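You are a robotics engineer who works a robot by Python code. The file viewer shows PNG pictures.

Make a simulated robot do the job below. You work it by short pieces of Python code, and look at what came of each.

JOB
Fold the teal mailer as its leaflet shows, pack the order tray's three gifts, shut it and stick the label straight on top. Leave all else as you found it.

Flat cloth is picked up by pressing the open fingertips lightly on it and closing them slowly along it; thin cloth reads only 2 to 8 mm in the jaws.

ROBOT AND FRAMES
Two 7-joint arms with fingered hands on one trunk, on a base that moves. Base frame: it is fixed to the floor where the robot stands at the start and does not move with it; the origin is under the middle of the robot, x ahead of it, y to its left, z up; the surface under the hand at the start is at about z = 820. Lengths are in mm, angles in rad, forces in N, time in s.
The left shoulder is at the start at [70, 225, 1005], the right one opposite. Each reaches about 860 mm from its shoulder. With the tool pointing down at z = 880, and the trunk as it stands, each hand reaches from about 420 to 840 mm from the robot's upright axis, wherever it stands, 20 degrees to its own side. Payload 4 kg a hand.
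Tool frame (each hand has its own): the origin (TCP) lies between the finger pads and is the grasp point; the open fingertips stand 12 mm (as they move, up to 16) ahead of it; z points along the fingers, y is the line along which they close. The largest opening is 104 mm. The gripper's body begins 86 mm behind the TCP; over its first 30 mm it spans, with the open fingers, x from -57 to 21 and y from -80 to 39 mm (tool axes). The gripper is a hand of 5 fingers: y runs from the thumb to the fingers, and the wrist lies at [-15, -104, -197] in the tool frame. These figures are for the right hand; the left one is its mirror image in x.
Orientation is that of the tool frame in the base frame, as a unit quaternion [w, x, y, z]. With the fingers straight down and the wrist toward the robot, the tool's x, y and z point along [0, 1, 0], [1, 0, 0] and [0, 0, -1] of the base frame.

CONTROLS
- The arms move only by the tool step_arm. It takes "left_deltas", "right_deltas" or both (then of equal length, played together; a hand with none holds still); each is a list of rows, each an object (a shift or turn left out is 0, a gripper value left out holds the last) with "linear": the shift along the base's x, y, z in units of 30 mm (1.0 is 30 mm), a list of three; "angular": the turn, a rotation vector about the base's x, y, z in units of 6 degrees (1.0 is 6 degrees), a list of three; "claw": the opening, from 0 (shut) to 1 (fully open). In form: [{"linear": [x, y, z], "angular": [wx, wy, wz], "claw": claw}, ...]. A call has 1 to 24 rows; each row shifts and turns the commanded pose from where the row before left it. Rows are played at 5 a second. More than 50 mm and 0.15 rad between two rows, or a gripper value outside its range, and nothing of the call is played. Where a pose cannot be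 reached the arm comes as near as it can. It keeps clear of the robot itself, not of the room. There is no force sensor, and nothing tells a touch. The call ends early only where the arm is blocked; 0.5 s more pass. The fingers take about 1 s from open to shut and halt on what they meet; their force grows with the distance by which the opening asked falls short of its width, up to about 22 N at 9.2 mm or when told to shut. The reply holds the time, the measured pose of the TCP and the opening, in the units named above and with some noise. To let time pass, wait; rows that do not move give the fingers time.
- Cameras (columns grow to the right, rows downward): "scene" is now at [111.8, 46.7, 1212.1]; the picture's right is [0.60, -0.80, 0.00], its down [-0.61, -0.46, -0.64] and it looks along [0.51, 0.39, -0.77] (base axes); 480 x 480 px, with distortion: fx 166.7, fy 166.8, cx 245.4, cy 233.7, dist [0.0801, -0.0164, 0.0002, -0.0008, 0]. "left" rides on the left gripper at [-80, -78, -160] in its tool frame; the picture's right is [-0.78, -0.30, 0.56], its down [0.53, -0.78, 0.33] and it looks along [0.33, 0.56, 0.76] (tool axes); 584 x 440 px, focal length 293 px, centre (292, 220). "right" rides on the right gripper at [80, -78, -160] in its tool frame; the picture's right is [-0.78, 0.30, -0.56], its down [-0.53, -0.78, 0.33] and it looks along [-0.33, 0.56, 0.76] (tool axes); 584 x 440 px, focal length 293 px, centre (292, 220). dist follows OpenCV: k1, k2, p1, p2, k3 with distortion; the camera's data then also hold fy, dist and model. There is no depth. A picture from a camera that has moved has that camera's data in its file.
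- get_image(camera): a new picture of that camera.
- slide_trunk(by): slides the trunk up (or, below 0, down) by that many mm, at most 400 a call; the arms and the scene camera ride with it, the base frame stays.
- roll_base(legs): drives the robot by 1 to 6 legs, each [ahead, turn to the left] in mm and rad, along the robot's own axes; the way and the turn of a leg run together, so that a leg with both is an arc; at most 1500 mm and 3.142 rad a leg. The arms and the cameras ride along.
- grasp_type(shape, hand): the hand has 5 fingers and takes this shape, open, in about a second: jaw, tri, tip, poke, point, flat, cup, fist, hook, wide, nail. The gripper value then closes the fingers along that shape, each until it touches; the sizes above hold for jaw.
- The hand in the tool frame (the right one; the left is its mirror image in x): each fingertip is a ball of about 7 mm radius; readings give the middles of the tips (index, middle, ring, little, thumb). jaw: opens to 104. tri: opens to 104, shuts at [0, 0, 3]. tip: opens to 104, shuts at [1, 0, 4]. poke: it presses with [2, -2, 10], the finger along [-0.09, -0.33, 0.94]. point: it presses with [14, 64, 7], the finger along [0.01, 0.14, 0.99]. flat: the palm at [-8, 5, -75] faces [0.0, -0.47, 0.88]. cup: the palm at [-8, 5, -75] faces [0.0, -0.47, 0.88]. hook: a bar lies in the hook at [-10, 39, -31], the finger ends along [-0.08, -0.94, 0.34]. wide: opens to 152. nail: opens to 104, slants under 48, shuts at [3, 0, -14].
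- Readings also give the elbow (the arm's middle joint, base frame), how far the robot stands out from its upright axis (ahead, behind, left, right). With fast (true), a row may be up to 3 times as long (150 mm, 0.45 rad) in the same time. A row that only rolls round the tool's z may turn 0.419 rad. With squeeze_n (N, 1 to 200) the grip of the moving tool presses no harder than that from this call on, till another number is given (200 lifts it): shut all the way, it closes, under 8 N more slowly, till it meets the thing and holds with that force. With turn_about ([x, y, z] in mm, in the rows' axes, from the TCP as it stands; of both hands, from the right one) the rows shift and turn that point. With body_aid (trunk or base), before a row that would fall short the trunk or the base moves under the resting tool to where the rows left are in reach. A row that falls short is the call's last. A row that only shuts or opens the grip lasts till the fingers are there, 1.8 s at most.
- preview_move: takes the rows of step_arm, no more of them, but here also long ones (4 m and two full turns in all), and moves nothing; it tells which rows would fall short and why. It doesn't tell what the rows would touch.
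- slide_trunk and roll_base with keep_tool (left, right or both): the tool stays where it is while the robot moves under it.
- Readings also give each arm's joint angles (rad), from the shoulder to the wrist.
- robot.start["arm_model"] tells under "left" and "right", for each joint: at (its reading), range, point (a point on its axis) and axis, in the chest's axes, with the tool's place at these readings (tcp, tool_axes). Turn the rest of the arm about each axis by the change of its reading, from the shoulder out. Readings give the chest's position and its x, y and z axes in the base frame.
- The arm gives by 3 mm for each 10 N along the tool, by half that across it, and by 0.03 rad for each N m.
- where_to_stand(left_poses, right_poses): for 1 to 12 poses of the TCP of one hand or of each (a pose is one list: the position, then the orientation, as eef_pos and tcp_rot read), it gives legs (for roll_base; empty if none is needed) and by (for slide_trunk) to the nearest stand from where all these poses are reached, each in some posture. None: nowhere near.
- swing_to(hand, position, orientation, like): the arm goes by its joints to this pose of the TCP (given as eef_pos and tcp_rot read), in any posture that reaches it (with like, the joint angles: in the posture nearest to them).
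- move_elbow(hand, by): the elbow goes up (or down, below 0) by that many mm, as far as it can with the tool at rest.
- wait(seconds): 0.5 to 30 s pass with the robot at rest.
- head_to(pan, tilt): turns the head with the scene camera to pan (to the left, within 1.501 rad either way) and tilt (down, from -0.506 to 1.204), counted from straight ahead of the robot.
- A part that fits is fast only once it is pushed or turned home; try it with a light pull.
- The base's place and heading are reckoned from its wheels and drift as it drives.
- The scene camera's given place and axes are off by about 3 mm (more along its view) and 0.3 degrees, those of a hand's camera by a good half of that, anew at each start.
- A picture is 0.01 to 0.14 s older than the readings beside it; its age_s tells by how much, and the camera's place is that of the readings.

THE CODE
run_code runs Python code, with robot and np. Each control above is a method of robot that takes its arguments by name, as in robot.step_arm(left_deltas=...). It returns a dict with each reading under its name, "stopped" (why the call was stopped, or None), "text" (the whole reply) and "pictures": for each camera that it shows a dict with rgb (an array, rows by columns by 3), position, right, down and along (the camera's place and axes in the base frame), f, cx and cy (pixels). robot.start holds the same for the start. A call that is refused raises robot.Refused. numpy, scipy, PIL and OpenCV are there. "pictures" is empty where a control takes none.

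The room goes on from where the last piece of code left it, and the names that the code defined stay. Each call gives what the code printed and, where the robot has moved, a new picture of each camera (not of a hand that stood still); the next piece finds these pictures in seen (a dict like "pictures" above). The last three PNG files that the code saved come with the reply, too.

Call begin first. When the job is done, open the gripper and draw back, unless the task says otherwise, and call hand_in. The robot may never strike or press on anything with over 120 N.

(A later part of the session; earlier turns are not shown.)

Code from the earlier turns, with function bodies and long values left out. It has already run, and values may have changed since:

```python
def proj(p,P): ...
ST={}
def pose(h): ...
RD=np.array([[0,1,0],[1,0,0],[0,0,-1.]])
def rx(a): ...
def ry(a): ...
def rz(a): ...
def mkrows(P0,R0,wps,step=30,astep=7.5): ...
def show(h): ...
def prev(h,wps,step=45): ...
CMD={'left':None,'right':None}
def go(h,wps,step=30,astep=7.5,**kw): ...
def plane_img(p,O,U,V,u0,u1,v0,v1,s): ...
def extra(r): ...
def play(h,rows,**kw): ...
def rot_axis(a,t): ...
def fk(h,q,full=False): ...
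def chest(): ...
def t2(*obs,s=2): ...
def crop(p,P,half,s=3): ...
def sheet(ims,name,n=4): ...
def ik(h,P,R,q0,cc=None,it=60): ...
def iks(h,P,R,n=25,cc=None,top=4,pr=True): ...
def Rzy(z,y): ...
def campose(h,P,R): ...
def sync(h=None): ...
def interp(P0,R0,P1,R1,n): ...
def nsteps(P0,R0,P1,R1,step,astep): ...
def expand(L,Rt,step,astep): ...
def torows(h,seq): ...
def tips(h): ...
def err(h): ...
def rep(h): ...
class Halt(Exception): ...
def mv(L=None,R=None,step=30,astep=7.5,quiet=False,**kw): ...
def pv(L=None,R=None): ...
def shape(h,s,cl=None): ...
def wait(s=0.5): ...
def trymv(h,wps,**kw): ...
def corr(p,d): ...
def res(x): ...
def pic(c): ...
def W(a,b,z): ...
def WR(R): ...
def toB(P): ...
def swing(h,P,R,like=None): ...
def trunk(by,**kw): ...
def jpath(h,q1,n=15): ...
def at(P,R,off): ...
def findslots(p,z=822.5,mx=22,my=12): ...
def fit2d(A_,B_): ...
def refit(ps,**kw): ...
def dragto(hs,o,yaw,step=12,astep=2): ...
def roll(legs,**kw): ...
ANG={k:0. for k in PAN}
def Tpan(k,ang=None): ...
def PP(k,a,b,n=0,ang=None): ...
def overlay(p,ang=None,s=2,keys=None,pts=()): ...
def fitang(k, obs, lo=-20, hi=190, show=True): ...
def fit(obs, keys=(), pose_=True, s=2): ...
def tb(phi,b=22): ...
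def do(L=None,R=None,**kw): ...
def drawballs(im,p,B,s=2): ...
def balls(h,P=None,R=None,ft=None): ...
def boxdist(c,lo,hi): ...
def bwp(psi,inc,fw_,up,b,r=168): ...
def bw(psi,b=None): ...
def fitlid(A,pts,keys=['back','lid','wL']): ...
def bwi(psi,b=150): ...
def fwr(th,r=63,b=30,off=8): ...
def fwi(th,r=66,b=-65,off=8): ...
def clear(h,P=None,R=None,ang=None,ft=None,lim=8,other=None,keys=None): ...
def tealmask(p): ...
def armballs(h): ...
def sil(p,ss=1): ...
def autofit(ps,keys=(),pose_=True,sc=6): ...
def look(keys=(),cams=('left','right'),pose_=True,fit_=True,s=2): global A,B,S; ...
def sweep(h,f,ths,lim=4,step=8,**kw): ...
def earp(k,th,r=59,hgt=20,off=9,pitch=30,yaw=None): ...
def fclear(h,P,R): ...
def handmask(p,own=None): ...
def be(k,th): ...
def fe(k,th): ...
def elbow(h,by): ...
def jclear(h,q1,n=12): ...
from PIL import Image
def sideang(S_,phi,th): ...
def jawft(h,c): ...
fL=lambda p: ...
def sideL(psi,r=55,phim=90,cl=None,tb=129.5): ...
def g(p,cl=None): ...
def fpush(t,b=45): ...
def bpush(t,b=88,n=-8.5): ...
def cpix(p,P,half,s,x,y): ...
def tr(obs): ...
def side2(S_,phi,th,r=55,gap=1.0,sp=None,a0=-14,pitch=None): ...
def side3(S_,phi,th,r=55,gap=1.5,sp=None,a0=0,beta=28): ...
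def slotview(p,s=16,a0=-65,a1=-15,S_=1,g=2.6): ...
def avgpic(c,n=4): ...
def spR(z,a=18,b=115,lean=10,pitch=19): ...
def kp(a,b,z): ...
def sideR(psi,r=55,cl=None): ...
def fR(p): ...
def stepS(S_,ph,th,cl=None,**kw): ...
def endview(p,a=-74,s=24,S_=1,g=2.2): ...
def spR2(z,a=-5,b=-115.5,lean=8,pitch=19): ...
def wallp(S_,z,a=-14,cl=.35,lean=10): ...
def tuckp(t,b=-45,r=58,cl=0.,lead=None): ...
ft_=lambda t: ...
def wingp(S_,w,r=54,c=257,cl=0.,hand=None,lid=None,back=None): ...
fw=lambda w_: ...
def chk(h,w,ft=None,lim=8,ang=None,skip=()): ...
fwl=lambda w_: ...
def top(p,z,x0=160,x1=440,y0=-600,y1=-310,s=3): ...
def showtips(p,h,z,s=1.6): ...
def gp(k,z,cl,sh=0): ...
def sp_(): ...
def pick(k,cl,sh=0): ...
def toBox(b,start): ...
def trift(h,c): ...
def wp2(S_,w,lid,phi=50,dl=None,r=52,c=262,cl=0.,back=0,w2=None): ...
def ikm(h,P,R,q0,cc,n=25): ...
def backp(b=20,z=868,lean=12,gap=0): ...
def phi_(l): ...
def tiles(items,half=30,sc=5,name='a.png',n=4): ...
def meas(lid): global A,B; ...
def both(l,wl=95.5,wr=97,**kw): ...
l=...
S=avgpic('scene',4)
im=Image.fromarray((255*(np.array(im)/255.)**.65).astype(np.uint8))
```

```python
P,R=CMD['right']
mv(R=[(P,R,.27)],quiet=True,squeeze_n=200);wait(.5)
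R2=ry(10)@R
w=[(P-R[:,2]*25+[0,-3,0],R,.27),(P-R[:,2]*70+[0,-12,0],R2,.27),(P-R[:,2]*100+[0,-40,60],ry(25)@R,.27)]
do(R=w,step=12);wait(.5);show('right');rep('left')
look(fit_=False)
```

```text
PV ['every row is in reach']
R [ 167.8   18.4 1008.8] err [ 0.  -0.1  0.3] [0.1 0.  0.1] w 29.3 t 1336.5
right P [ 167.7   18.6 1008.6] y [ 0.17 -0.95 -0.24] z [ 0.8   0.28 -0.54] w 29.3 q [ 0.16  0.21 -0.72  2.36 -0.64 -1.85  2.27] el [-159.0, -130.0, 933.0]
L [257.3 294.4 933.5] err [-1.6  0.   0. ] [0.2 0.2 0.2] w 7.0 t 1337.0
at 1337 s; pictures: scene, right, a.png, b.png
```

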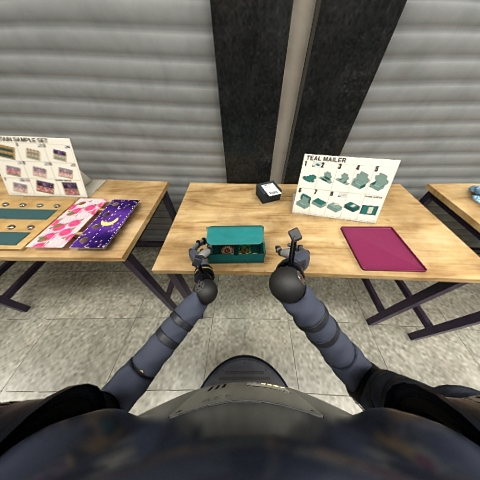

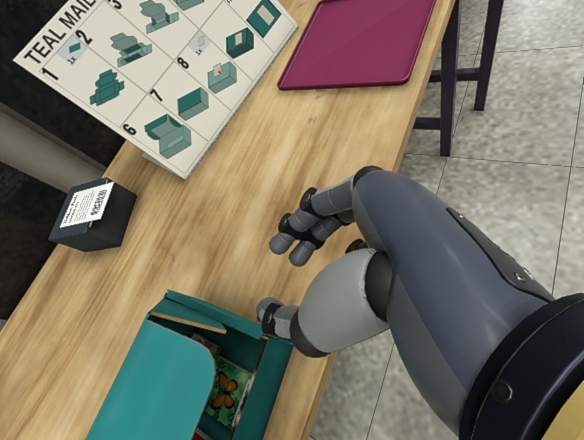

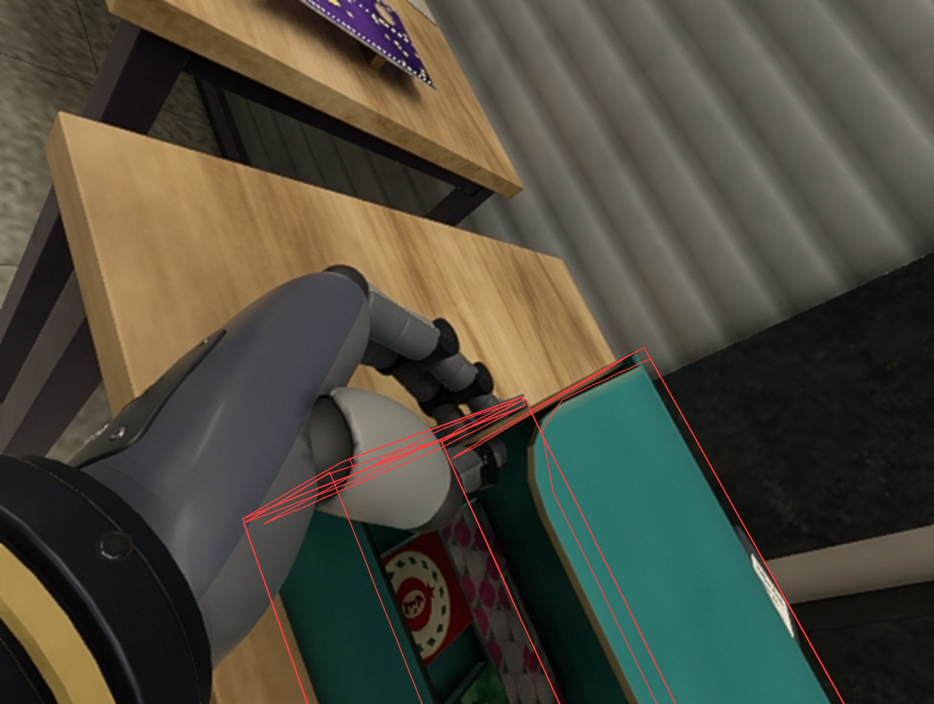

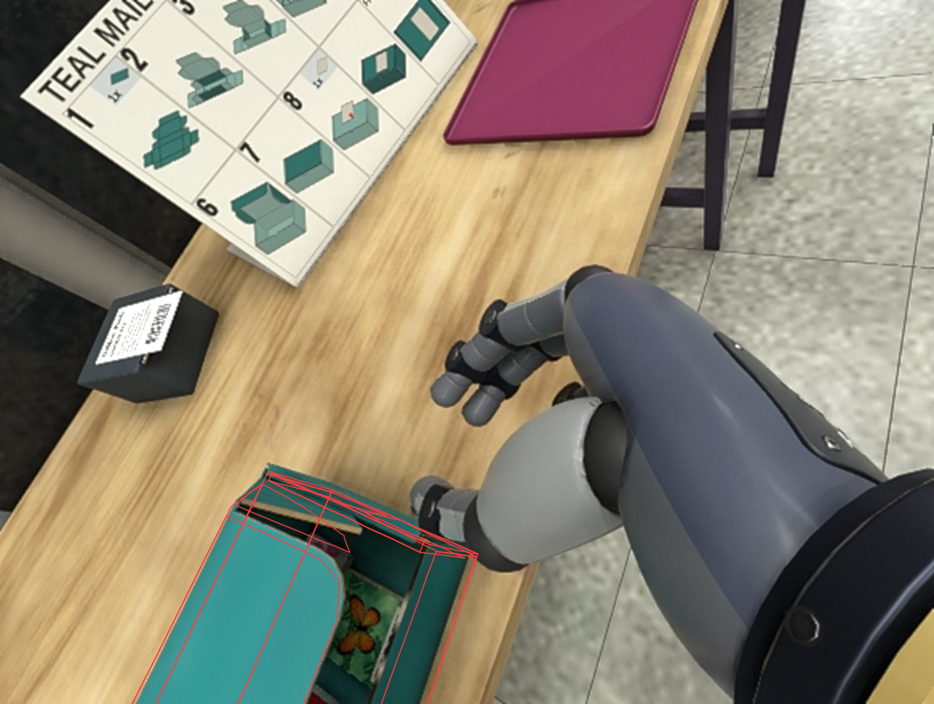

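```python
ANG.update(wL=90,wR=89,tuck=60,lid=48)
look(('lid','tuck'),cams=('left','right','scene'))
def tk(lid,t,b=0,d1=50,d2=40,gapT=0,gapF=0,h='right',yaw=0):
    # jaw pose: fingers on the lid top (d1 behind the tuck crease), thumb on the tuck face (d2 along it)
    a=dict(ANG);a['lid']=lid;a['tuck']=t
    F=PP('lid',304-d1,b,-9-gapF,a);T=PP('tuck',304+d2,b,-9.3-gapT,a)
    D=np.linalg.norm(F-T);cl=(D-15)/104;y=(F-T)/D;x=WR(np.eye(3))[:,1];R=np.stack([x,y,np.cross(x,y)],1)
    f=jawft(h,cl);dz=f[1,2]-f[4,2];R=R@rx(-np.degrees(np.arctan2(dz,D)))
    return T-R@f[4],R,float(cl),a
for l,t,g in ((48,60,8),(48,60,0),(50,80,0),(54,100,0),(60,102,0),(66,102,0),(71,100,0)):
    P,R,cl,a=tk(l,t,gapT=g);print(l,t,P.round(),'pitch',round(np.degrees(np.arcsin(R[2,1])),1),round(cl,2),'tip',toB(PP('tuck',377,0,-1.5,a)).round(1),clear('right',P,R,a,jawft('right',cl),lim=6,other=balls('left')))
print(toB(PP('front',-155,50,1.5)))
```

```text
fit o [303.3 186.5] yaw 0.9 {'lid': 48.2, 'tuck': 65.2}
48 60 [277. 186. 993.] pitch -20.7 0.74 tip [-97.9  -0.  982.4] [(1, 'tip0', 'lid'), (1, 'tip1', 'lid'), (5, 'tip2', 'lid')]
48 60 [278. 186. 990.] pitch -16.6 0.69 tip [-97.9  -0.  982.4] [(0, 'thumb', 'tuck'), (1, 'tip0', 'lid'), (1, 'tip1', 'lid'), (5, 'tip2', 'lid')]
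50 80 [276. 186. 979.] pitch -5.9 0.63 tip [-89.2   0.  953.5] [(0, 'thumb', 'tuck'), (1, 'tip0', 'lid'), (1, 'tip1', 'lid'), (4, 'tip2', 'lid')]
54 100 [275. 186. 966.] pitch 6.5 0.55 tip [-72.9  -0.  925.6] [(0, 'thumb', 'tuck'), (1, 'tip0', 'lid'), (1, 'tip1', 'lid'), (4, 'tip2', 'lid')]
60 102 [269. 186. 954.] pitch 13.3 0.54 tip [-72.5   0.  908.5] [(0, 'thumb', 'tuck'), (1, 'tip0', 'lid'), (1, 'tip1', 'lid'), (4, 'tip2', 'lid')]
66 102 [264. 186. 942.] pitch 19.3 0.54 tip [-72.7  -0.  892.5] [(-7, 'cam', 'other_cam'), (0, 'thumb', 'tuck'), (1, 'tip0', 'lid'), (1, 'tip1', 'lid'), (4, 'tip2', 'lid')]
71 100 [260. 186. 931.] pitch 23.5 0.55 tip [-74.1   0.  879.7] [(-23, 'cam', 'other_cam'), (0, 'thumb', 'tuck'), (1, 'tip0', 'lid'), (1, 'tip1', 'lid'), (4, 'tip2', 'lid'), (15, 'cam', 'other_camarm')]
[-81.8749024   50.         898.41706658]
at 1337 s; pictures: a.png, b.png
```

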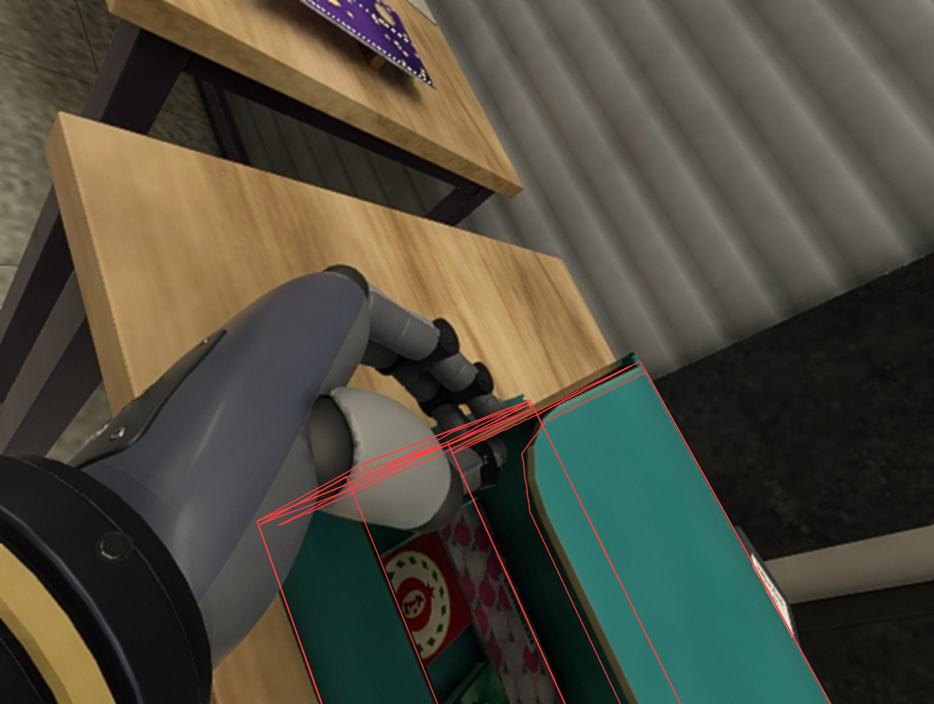

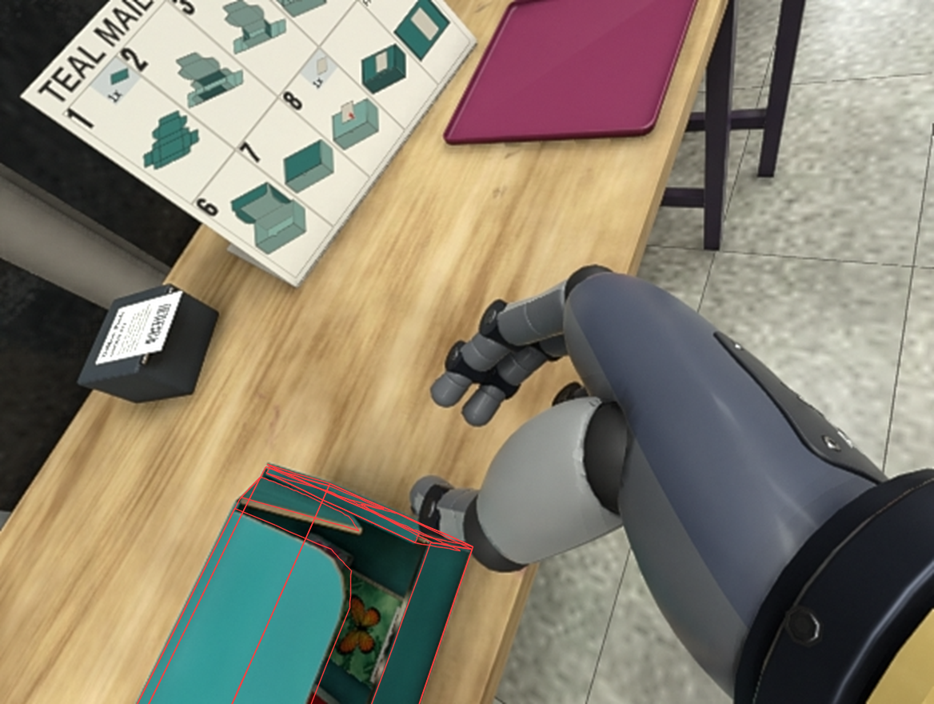

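```python
ANG['tuck']=61
P,R,cl,a=tk(48.2,61,gapT=10)
w=[(np.array([215,40,1075.]),rz(-35)@ry(-15)@RD,.75),(P+[-10,-30,70],ry(10)@RD,.75),(P+[0,0,30],R,cl)]
cc=chest();q=np.array(ST['right_joint angles'])
seq=expand(None,w,30,7.5)['right']
for s_ in seq[::3]+[seq[-1]]:
    q,e,el=ik('right',s_[0],s_[1],q,cc);print(q.round(2),round(e,3),clear('right',s_[0],s_[1],None,jawft('right',.75),lim=12,other=balls('left'))[:2])
pv(R=w+[tk(l,t)[:3] for l,t in ((48,61),(54,100),(60,102))])
```

```text
[ 0.22  0.2  -0.73  2.35 -0.61 -1.91  2.15] 0.0 []
[ 0.33  0.1  -0.66  2.3  -0.61 -2.    1.67] 0.0 []
[ 0.37 -0.11 -0.55  2.21 -0.75 -1.98  1.11] 0.0 []
[ 0.48 -0.2  -0.52  2.1  -0.81 -2.    0.7 ] 0.0 []
[ 0.59 -0.29 -0.44  1.95 -0.65 -2.01  0.46] 0.0 []
[ 0.73 -0.38 -0.31  1.69 -0.4  -2.    0.3 ] 0.0 []
[ 0.88 -0.4  -0.26  1.28 -0.17 -1.96  0.37] 0.0 []
[ 0.88 -0.4  -0.26  1.28 -0.17 -1.96  0.37] 0.0 []
PV ["right hand would fall short: row 10, 11, 12, 13, 14, 15, 16, 17, 18 (row 10: the arm would meet the robot's body; short by 8.0 mm and 0.14 rad; another posture of the arm reaches the last pose; with body_aid the robot looks for a place from which the rows are in reach)"]
at 1337 s; pictures: scene
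```

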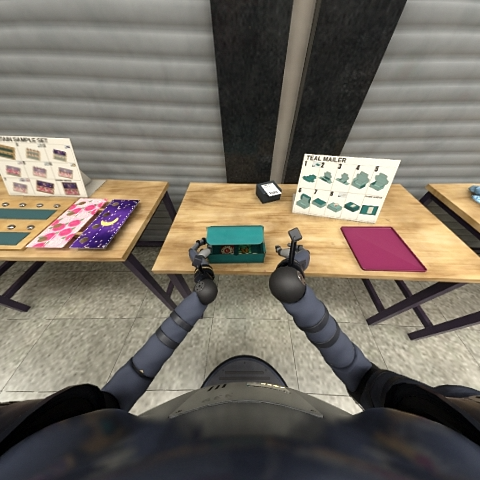

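```python
P0,R0=CMD['right']
do(R=[(P0+[25,-25,55],R0,.27)],step=20)
shape('right','jaw',.75)
elbow('right',230);show('right');rep('left')
pv(R=w+[tk(l,t)[:3] for l,t in ((48,61),(54,100),(60,102))])
```

```text
PV ['every row is in reach']
R [ 193.1   -4.5 1062.9] err [ 0.3  2.  -0.6] [ 0.2 -0.   0.3] w 29.3 t 1338.3
NOTE ['right hand out of reach, approached as far as the arm can: row 1'] None
right P [ 193.3   -6.4 1063.2] y [ 0.17 -0.95 -0.24] z [ 0.8   0.28 -0.54] w 80.3 q [ 0.34  0.22 -0.62  2.39 -0.49 -1.98  2.16] el [-105.0, -134.9, 952.5]
R [ 193.3   -6.4 1063.2] err [ 0.5  0.1 -0.3] [0.1 0.  0.1] w 80.3 t 1341.7
right P [ 193.3   -6.4 1063.2] y [ 0.17 -0.95 -0.24] z [ 0.8   0.28 -0.54] w 80.3 q [ 0.34  0.22 -0.62  2.39 -0.49 -1.98  2.16] el [-105.0, -134.9, 952.5]
L [257.4 294.4 933.5] err [-1.5  0.   0. ] [0.2 0.1 0.2] w 6.2 t 1341.7
PV ["right hand would fall short: row 9, 10, 11, 12, 13, 14, 15, 16, 17, 18 (row 9: the arm would meet the robot's body; short by 3.0 mm and 0.07 rad; another posture of the arm reaches the last pose; with body_aid the robot looks for a place from which the rows are in reach)"]
at 1342 s; pictures: scene, right
```

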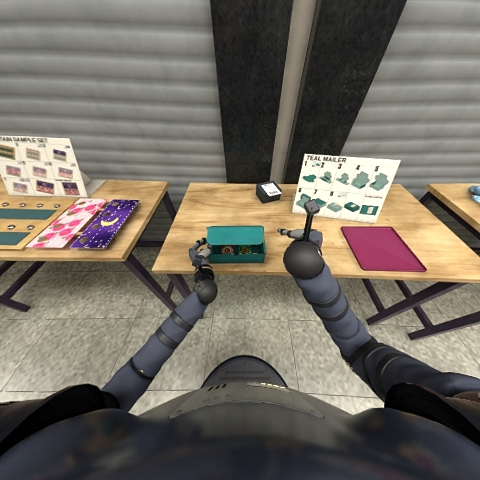

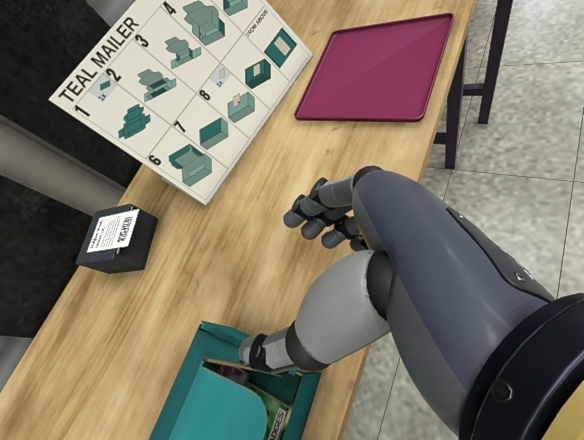

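```python
cc=chest()
Pt=np.array([255,20,1075.]);Rt=ry(5)@RD
sol=iks('right',Pt,Rt,n=40,top=8)
for l,t in ((48,61),(60,102),(71,100)):
    P,R,cl,a=tk(l,t);print(l,t);iks('right',P,R,n=30,top=3)
```

```text
m 0.62 [ 1.8   0.7  -1.76  1.9  -1.96  1.28 -1.86] el [  30. -272. 1308.]
  m 0.33 [ 1.25  0.63 -1.08  1.9   0.9  -1.67  1.05] el [  36. -256. 1175.]
  m 0.31 [ 1.23  0.62 -1.04  1.9   0.88 -1.7   1.03] el [  36. -253. 1167.]
  m 0.3 [ 1.21  0.61 -1.02  1.9   0.87 -1.71  1.02] el [  36. -250. 1163.]
  m 0.27 [ 2.21  0.53 -2.3   1.9  -1.75  0.9  -1.74] el [  14. -228. 1415.]
  m 0.18 [ 1.06  0.52 -0.82  1.9   0.74 -1.83  0.91] el [  34. -226. 1121.]
  m 0.18 [ 1.06  0.52 -0.82  1.9  -2.41  1.83 -2.24] el [  34. -225. 1120.]
  m 0.18 [ 1.06  0.51 -0.82  1.9   0.73 -1.83  0.9 ] el [  34. -225. 1120.]
48 61
  m 0.57 [ 1.47  0.16 -1.56  1.35  1.14 -1.4   1.2 ] el [  98. -109. 1219.]
  m 0.56 [ 1.46  0.16 -1.55  1.35 -2.01  1.41 -1.94] el [  98. -109. 1217.]
  m 0.52 [ 1.73  0.12 -1.94  1.35 -1.7   1.14 -1.86] el [  98.  -95. 1296.]
60 102
  m 0.47 [ 0.71  0.1  -0.98  1.73 -0.08 -1.54  0.97] el [  -7.  -90. 1008.]
  m 0.47 [ 0.88  0.19 -1.19  1.73  0.07 -1.54  1.18] el [  28. -118. 1049.]
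  m 0.46 [ 0.84  0.17 -1.15  1.73  0.04 -1.54  1.14] el [  22. -114. 1040.]
71 100
  m 0.57 [ 0.66  0.17 -1.14  1.77 -0.28 -1.43  1.15] el [ -21. -114.  998.]
  m 0.56 [ 0.64  0.16 -1.11  1.77 -0.3  -1.43  1.13] el [ -27. -111.  993.]
  m 0.54 [ 0.77  0.22 -1.26  1.77 -0.21 -1.46  1.27] el [   2. -127. 1021.]
at 1342 s; pictures: none, as the robot has not moved
```

```python
q1,e,el=ik('right',Pt,Rt,np.array([1.5,0.67,-1.4,1.9,1.05,-1.5,1.15]),cc);print(q1.round(2),e,jpath('right',q1),jclear('right',q1,20))
q0=np.array(ST['right_joint angles']);c,C=cc;LB=balls('left')
print(min(min(np.linalg.norm(x[0]-y[0])-x[1]-y[1] for x in balls('right',c+C@fk('right',q0+(q1-q0)*t)[0],C@fk('right',q0+(q1-q0)*t)[1]) for y in LB) for t in np.linspace(0,1,10)))
if not jclear('right',q1,20):
    swing('right',Pt,Rt,q1)
    P,R,cl,a=tk(48.2,61,gapT=10)
    pv(R=[(P+[0,0,55],R,cl)]+[tk(l,t)[:3] for l,t in ((48,61),(54,100),(60,102))])
```

```text
[ 1.5   0.7  -1.39  1.9   1.04 -1.5   1.17] 0.0008281932104101099 (85, array([ 193.,   -7., 1052.]), array([ 255.,  102., 1075.])) []
146.72322860464013
R [ 255.    20.8 1075.2] err [0.  0.8 0.2] [-0.2  0.  -0.1] w 80.3 t 1345.6
right P [ 255.    20.8 1075.2] y [ 1.   -0.   -0.09] z [-0.09 -0.   -1.  ] w 80.3 q [ 1.49  0.7  -1.38  1.9   1.04 -1.51  1.17] el [36.0, -269.0, 1234.1]
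PV ['every row is in reach']
at 1346 s; pictures: scene, right
```

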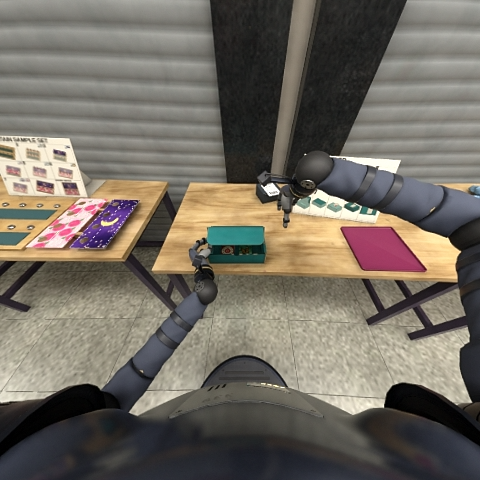

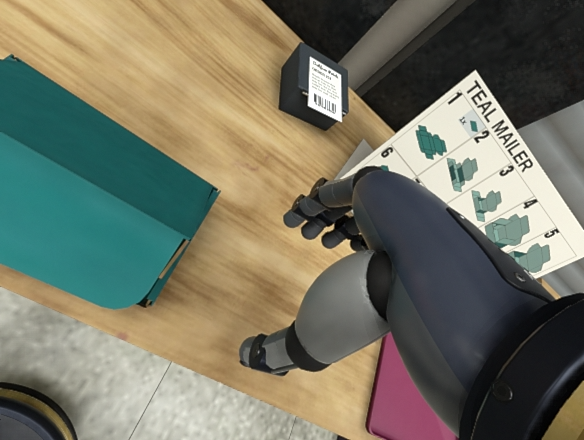

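```python
look(('lid','tuck'),cams=('left','right','scene'));ANG['tuck']=61
l0=ANG['lid']
P,R,cl,a=tk(l0,61,gapT=3,gapF=1)
w=[(P+[0,0,60],R,cl),(P+[0,0,8],R,cl)]
chk('right',w,jawft('right',cl),lim=6)
do(R=w,step=16);mv(R=[(P,R,cl)],step=4);wait(.5);rep('right');rep('left')
print([toB(t).round(1) for t in tips('right')])
Rl,tl=Tpan('lid');print([(Rl.T@(t-tl)).round(1) for t in tips('right')]);Rl,tl=Tpan('tuck');print((Rl.T@(tips('right')[4]-tl)).round(1))
look(fit_=False)
```

```text
fit o [297.  183.6] yaw -0.1 {'lid': 48.2, 'tuck': 67.5}
right clear []
PV ['every row is in reach']
R [270.3 183.  998.8] err [-1.2 -0.6  0.2] [ 0.2 -0.1  0.2] w 76.5 t 1349.1
R [271.5 184.6 991.5] err [0.  1.  0.9] [ 0.2 -0.1  0.2] w 76.5 t 1349.8
R [271.4 184.6 991.4] err [-0.1  1.   0.8] [ 0.2 -0.1  0.2] w 76.5 t 1350.3
L [257.3 294.3 933.5] err [-1.6 -0.1  0. ] [0.2 0.2 0. ] w 7.0 t 1350.3
[array([ 15.5,   6.8, 974.8]), array([ 15.3,  -9.8, 974.9]), array([ 17.5, -26. , 977.6]), array([ 21.2, -42.2, 990.4]), array([ -69.6,    1.2, 1002.3])]
[array([254.6,   6.8, -10.7]), array([254.8,  -9.8, -10.6]), array([255. , -26. , -14.1]), array([261.2, -42.2, -25.9]), array([335.1,   1.2,  28. ])]
[343.6   1.2 -13.7]
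at 1350 s; pictures: scene, right, a.png, b.png
```

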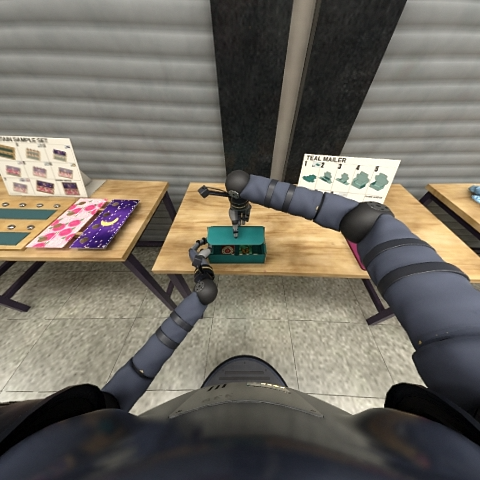

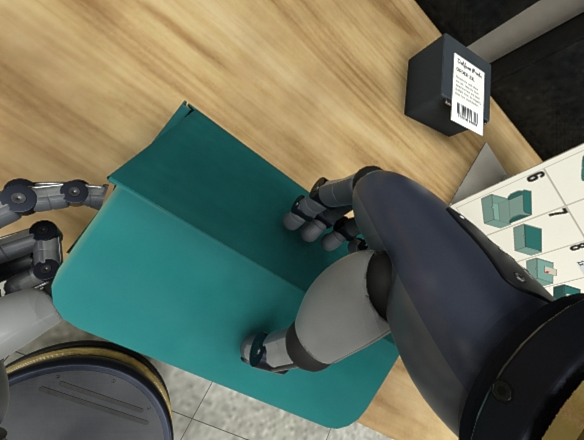

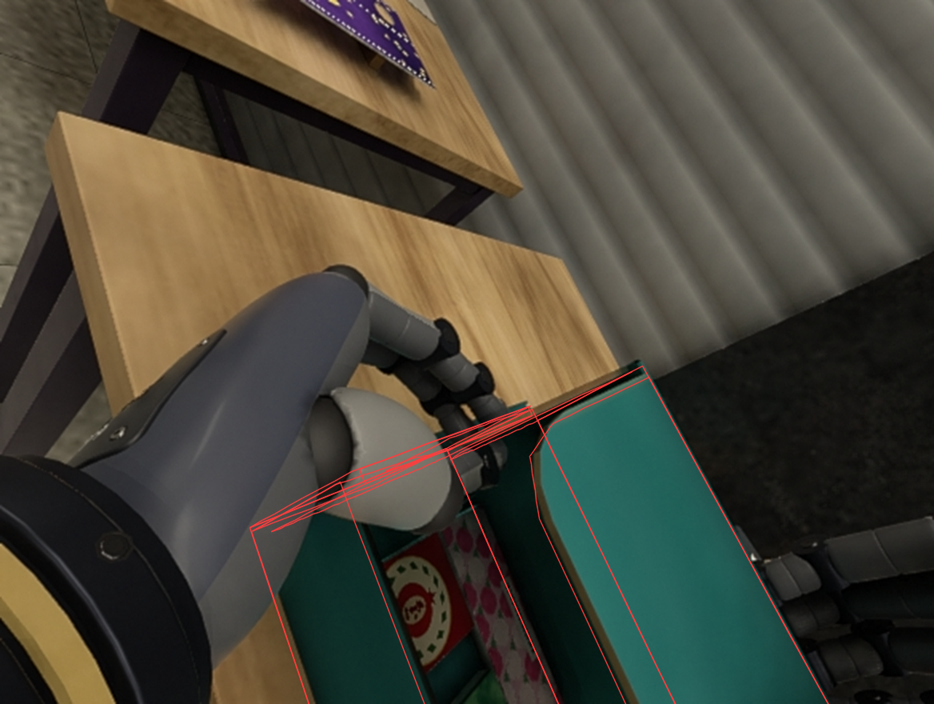

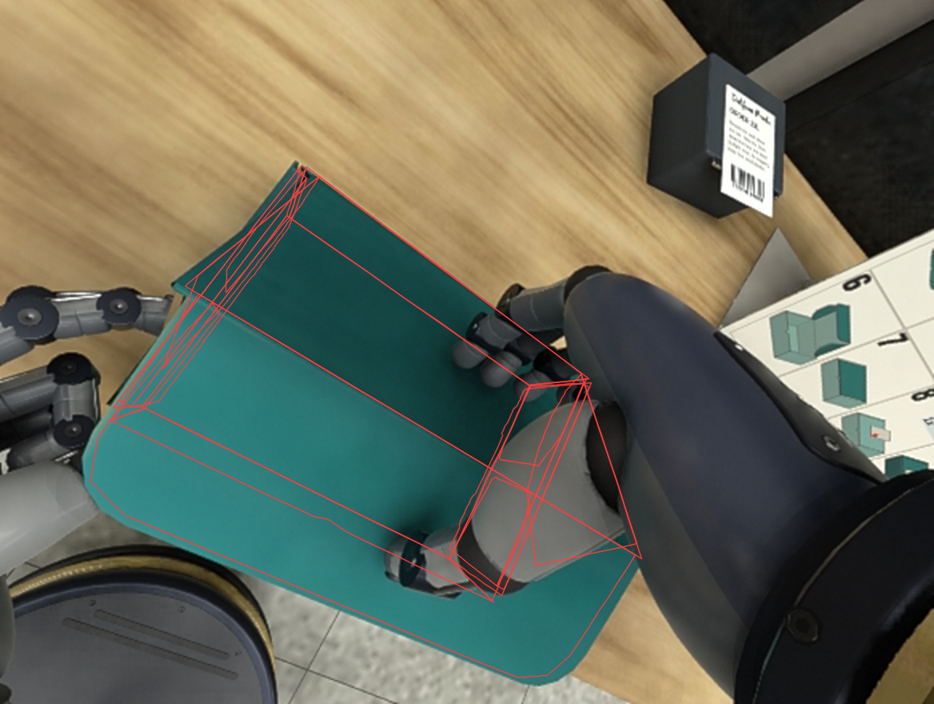

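```python
P,R=CMD['left']
mv(L=[(P,R,.27)],quiet=True,squeeze_n=200);wait(.5)
w=[(P-R[:,2]*25+[0,3,0],R,.27),(P-R[:,2]*70+[0,25,0],ry(8)@R,.27),(P-R[:,2]*60+[0,110,20],ry(12)@rz(-15)@R,.27)]
for x in w: print(clear('left',x[0],x[1],lim=6,other=balls('right'))[:3])
do(L=w,step=12);wait(.5);show('left');rep('right')
look(('lid',),cams=('left','right','scene'))
```

```text
[]
[]
[]
PV ['every row is in reach']
L [203.1 427.6 961.9] err [-0.8  0.8  0.2] [-0.1 -0.2  0.1] w 25.9 t 1356.0
left P [202.2 426.5 961.3] y [ 0.54  0.8  -0.26] z [ 0.75 -0.6  -0.29] w 25.9 q [-0.3   0.83 -0.17  2.21 -0.14 -0.73  2.56] el [-273.7, 617.6, 1028.2]
R [271.4 184.6 991.6] err [-0.1  1.   1. ] [ 0.1 -0.   0.2] w 74.4 t 1356.5
fit o [294.6 185.1] yaw 0.3 {'lid': 45.8}
at 1356 s; pictures: scene, left, a.png, b.png
```

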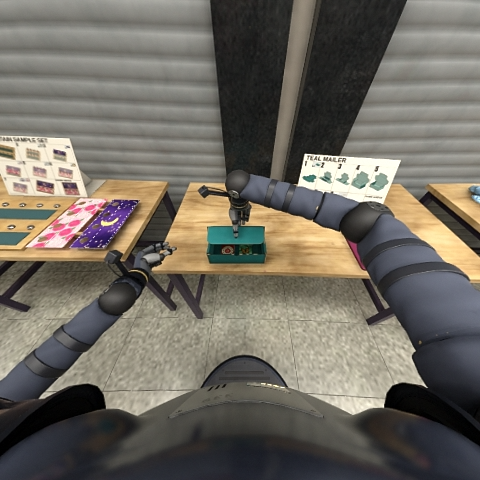

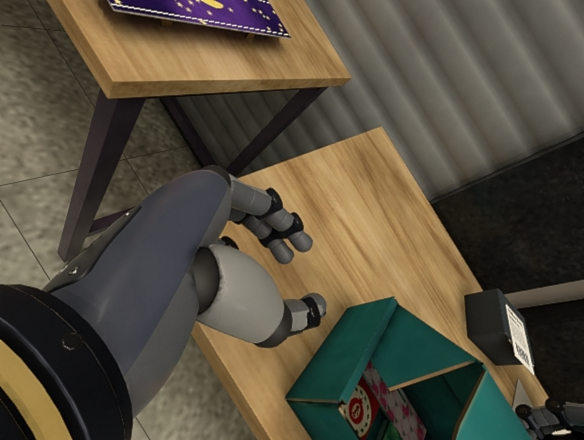

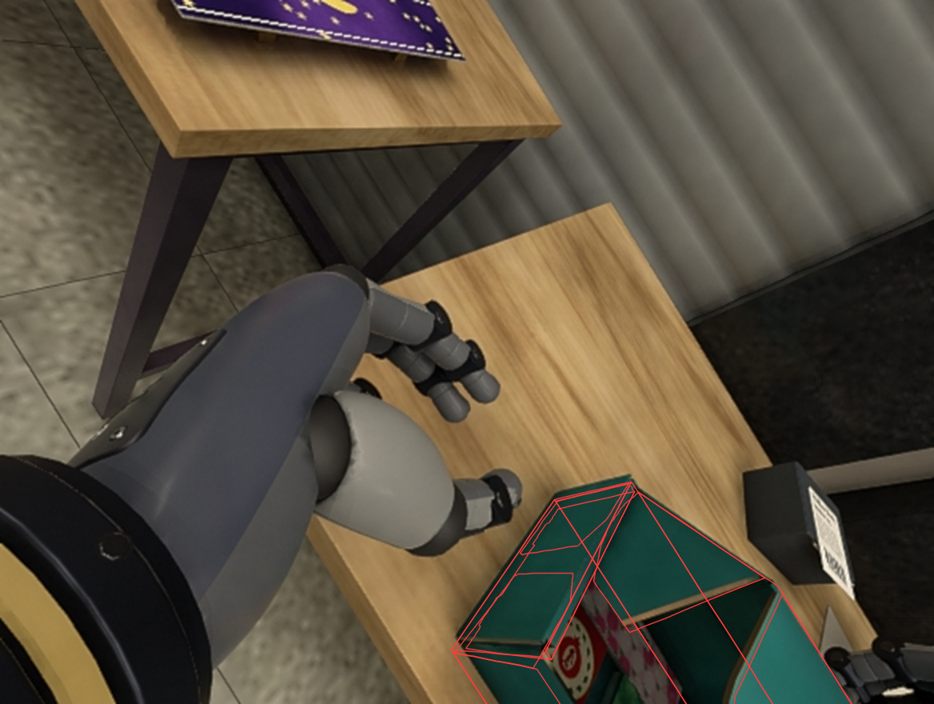

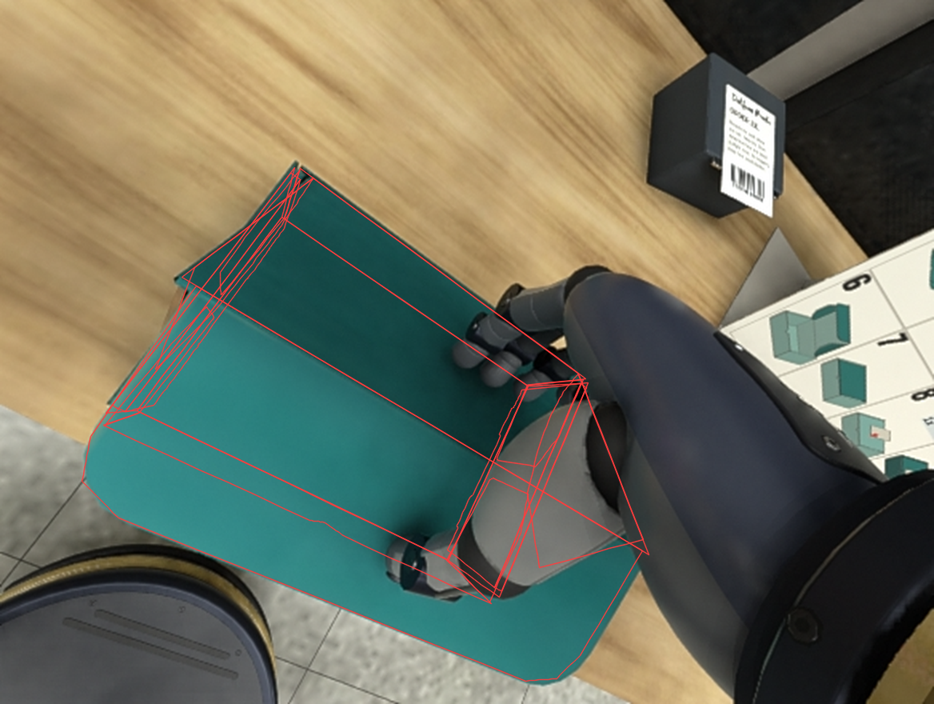

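```python
P,R=CMD['left']
Rn=rz(-38)@R;Pn=np.array([215,400,965.])
cp=campose('left',Pn,Rn);print(cp['position'].round(),[proj(cp,x).round() for x in (PP('tuck',377,90),PP('front',-155,100),PP('lid',155,108),PP('lid',304,108),PP('base',-78,119),PP('tuck',377,-90))],clear('left',Pn,Rn,lim=30,other=balls('right')))
do(L=[(Pn,Rn,.27)],step=15);wait(.5);show('left')
look(('lid','tuck'),cams=('left','right','scene'))
```

```text
[ 135.  508. 1107.] [array([438., 338.]), array([344., 334.]), array([340., 200.]), array([433., 242.]), array([282., 333.]), array([530., 377.])] []
PV ['every row is in reach']
L [215.1 399.9 963.2] err [ 0.1 -0.1 -1.8] [-0.  -0.1  0.1] w 25.9 t 1358.5
left P [215.3 399.5 963.1] y [ 0.92  0.3  -0.26] z [ 0.22 -0.93 -0.3 ] w 25.9 q [ 0.65  1.35 -1.23  1.88  0.4   0.09  2.36] el [-166.4, 691.1, 1183.4]
fit o [296.9 185.4] yaw 1.0 {'lid': 45.9, 'tuck': 59.1}
at 1359 s; pictures: scene, left, a.png, b.png
```

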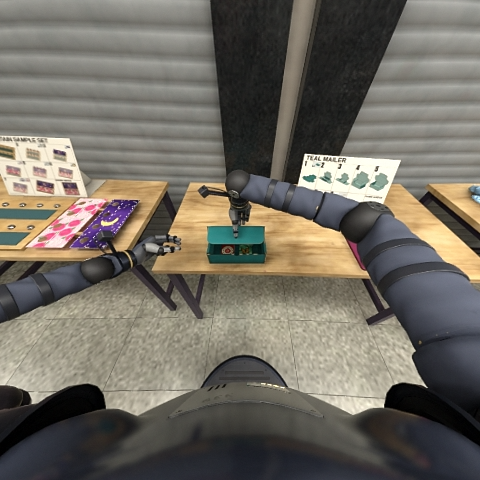

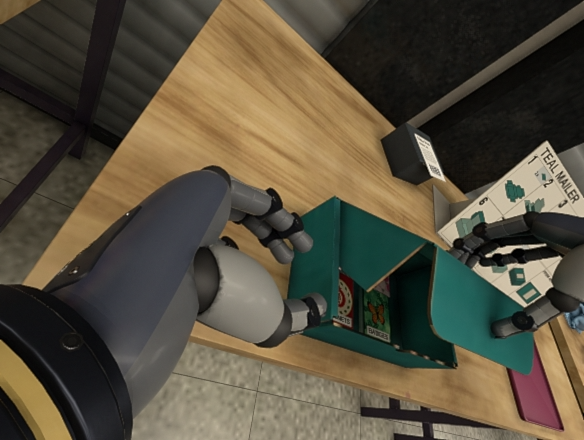

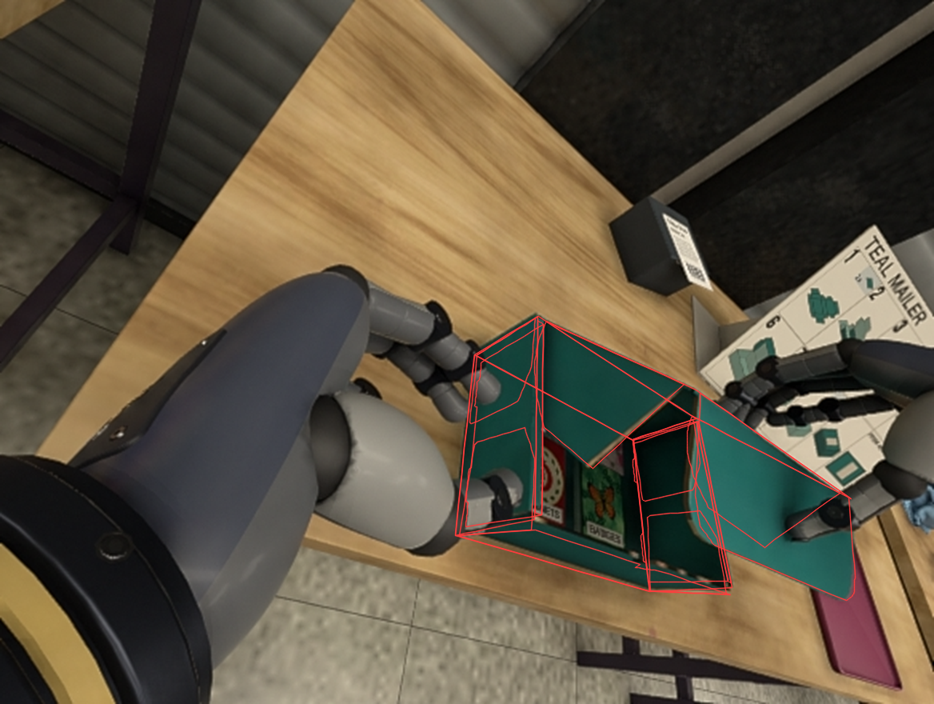

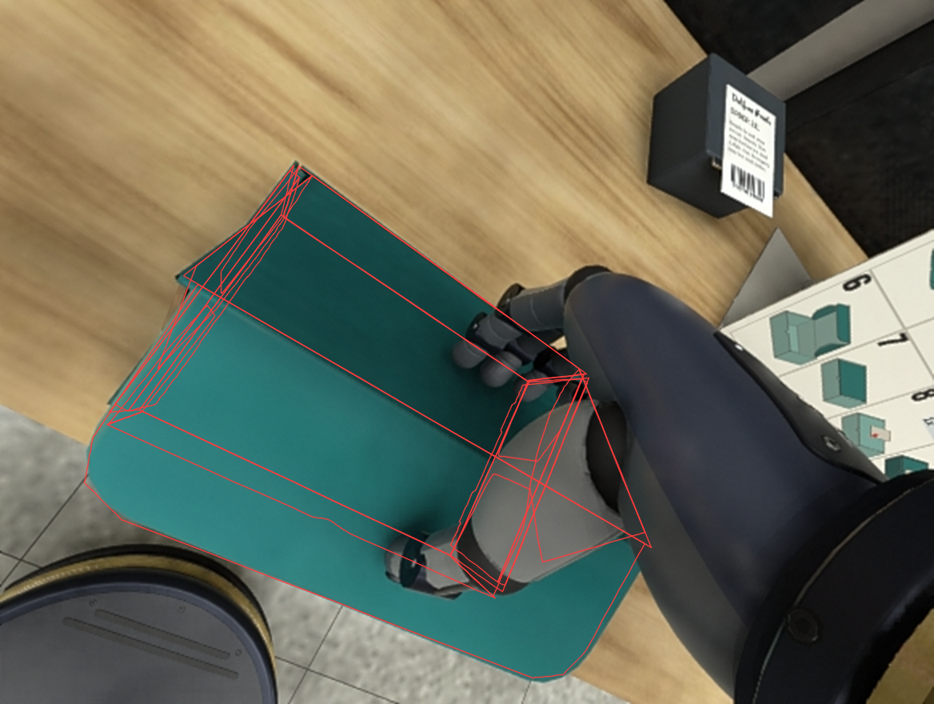

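```python
def inpanel():
    Rl,tl=Tpan('lid');f=[(Rl.T@(t-tl)).round(1) for t in tips('right')[:2]];Rl,tl=Tpan('tuck');print('fing',f,'thumb',(Rl.T@(tips('right')[4]-tl)).round(1),'tip',toB(PP('tuck',377,0,-1.5)).round(1))
inpanel()
for l,t in ((47.5,70),(49,82)):
    mv(R=[tk(l,t)[:3]],step=4,astep=3,quiet=True);wait(.5);print(l,t,err('right')[0].round(1),sp_())
ANG.update(lid=l,tuck=t)
look(('lid','tuck'),cams=('left','right'));inpanel()
```

```text
fing [array([254.8,   4.7,  -7.1]), array([255.3, -11.9,  -6.7])] thumb [349.2   0.9  -7.8] tip [-95.  -0. 990.]
47.5 70 [-0.8  0.1  1.7] 82.1
49 82 [-1.1  0.8 -0.4] 81.8
fit o [296.3 186.6] yaw 0.4 {'lid': 49.0, 'tuck': 77.9}
fing [array([253.7,   5.8,  -7.7]), array([253.7, -11.8,  -8.6])] thumb [346.   -1.1  -7.6] tip [-89.7   0.  958.6]
at 1362 s; pictures: scene, right, a.png, b.png
```

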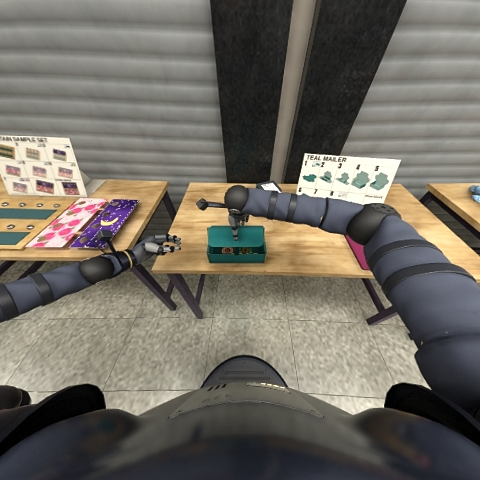

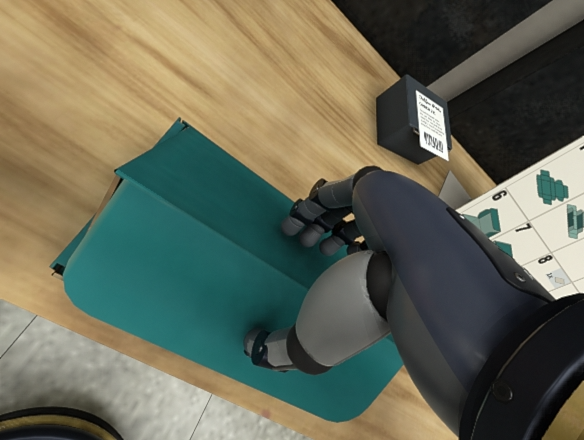

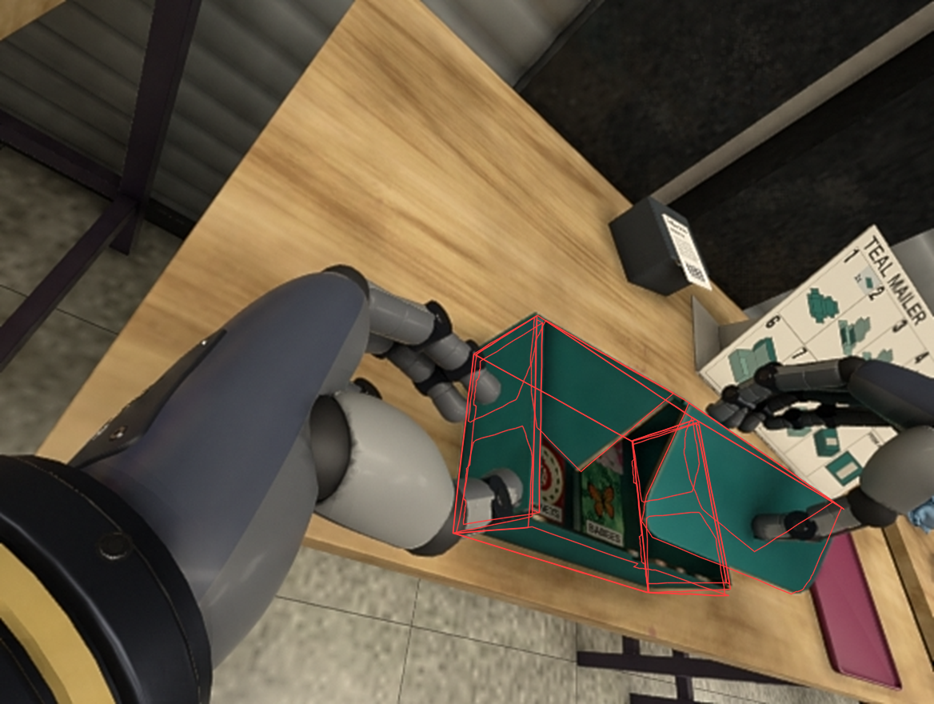

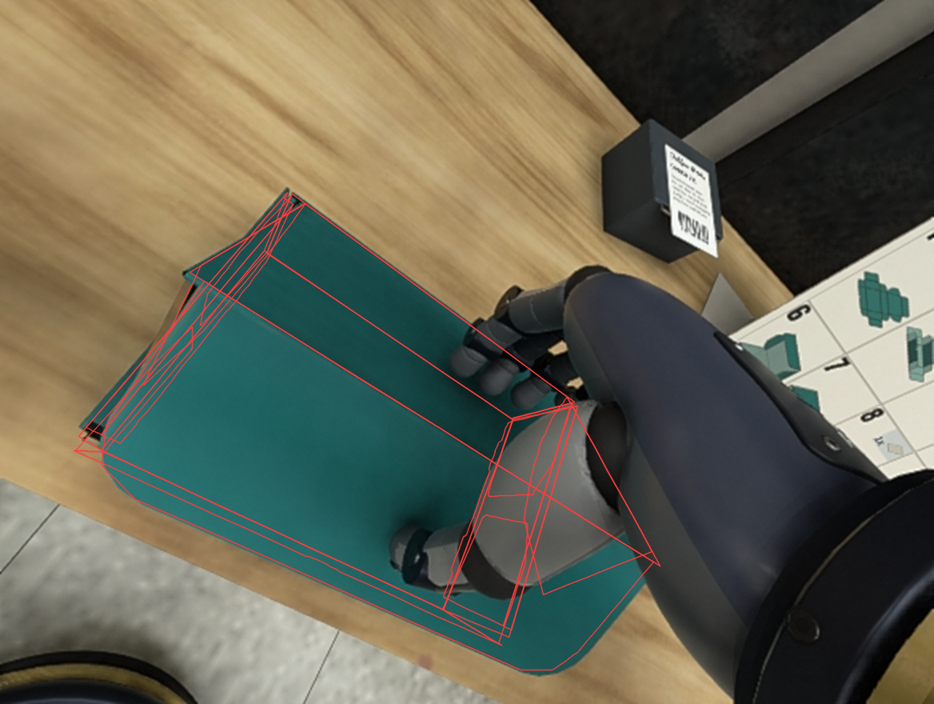

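```python
ANG['front']=89
for l,t in ((51,94),(53,107)):
    mv(R=[tk(l,t)[:3]],step=4,astep=3,quiet=True);wait(.5);print(l,t,err('right')[0].round(1),sp_())
ANG.update(lid=l,tuck=t-4)
look(('lid','tuck'),cams=('left','right'));inpanel()
```

```text
51 94 [-1.1  0.6  2.4] 75.2
53 107 [-1.9  1.3  2. ] 67.2
fit o [318.2 187.5] yaw -1.2 {'lid': 58.4, 'tuck': 72.0}
fing [array([275.4,   6.3,  -5.8]), array([275. , -10.3,  -5.4])] thumb [347.4  -1.6  -9. ] tip [-102.2   -0.   936. ]
at 1365 s; pictures: scene, right, a.png, b.png
```

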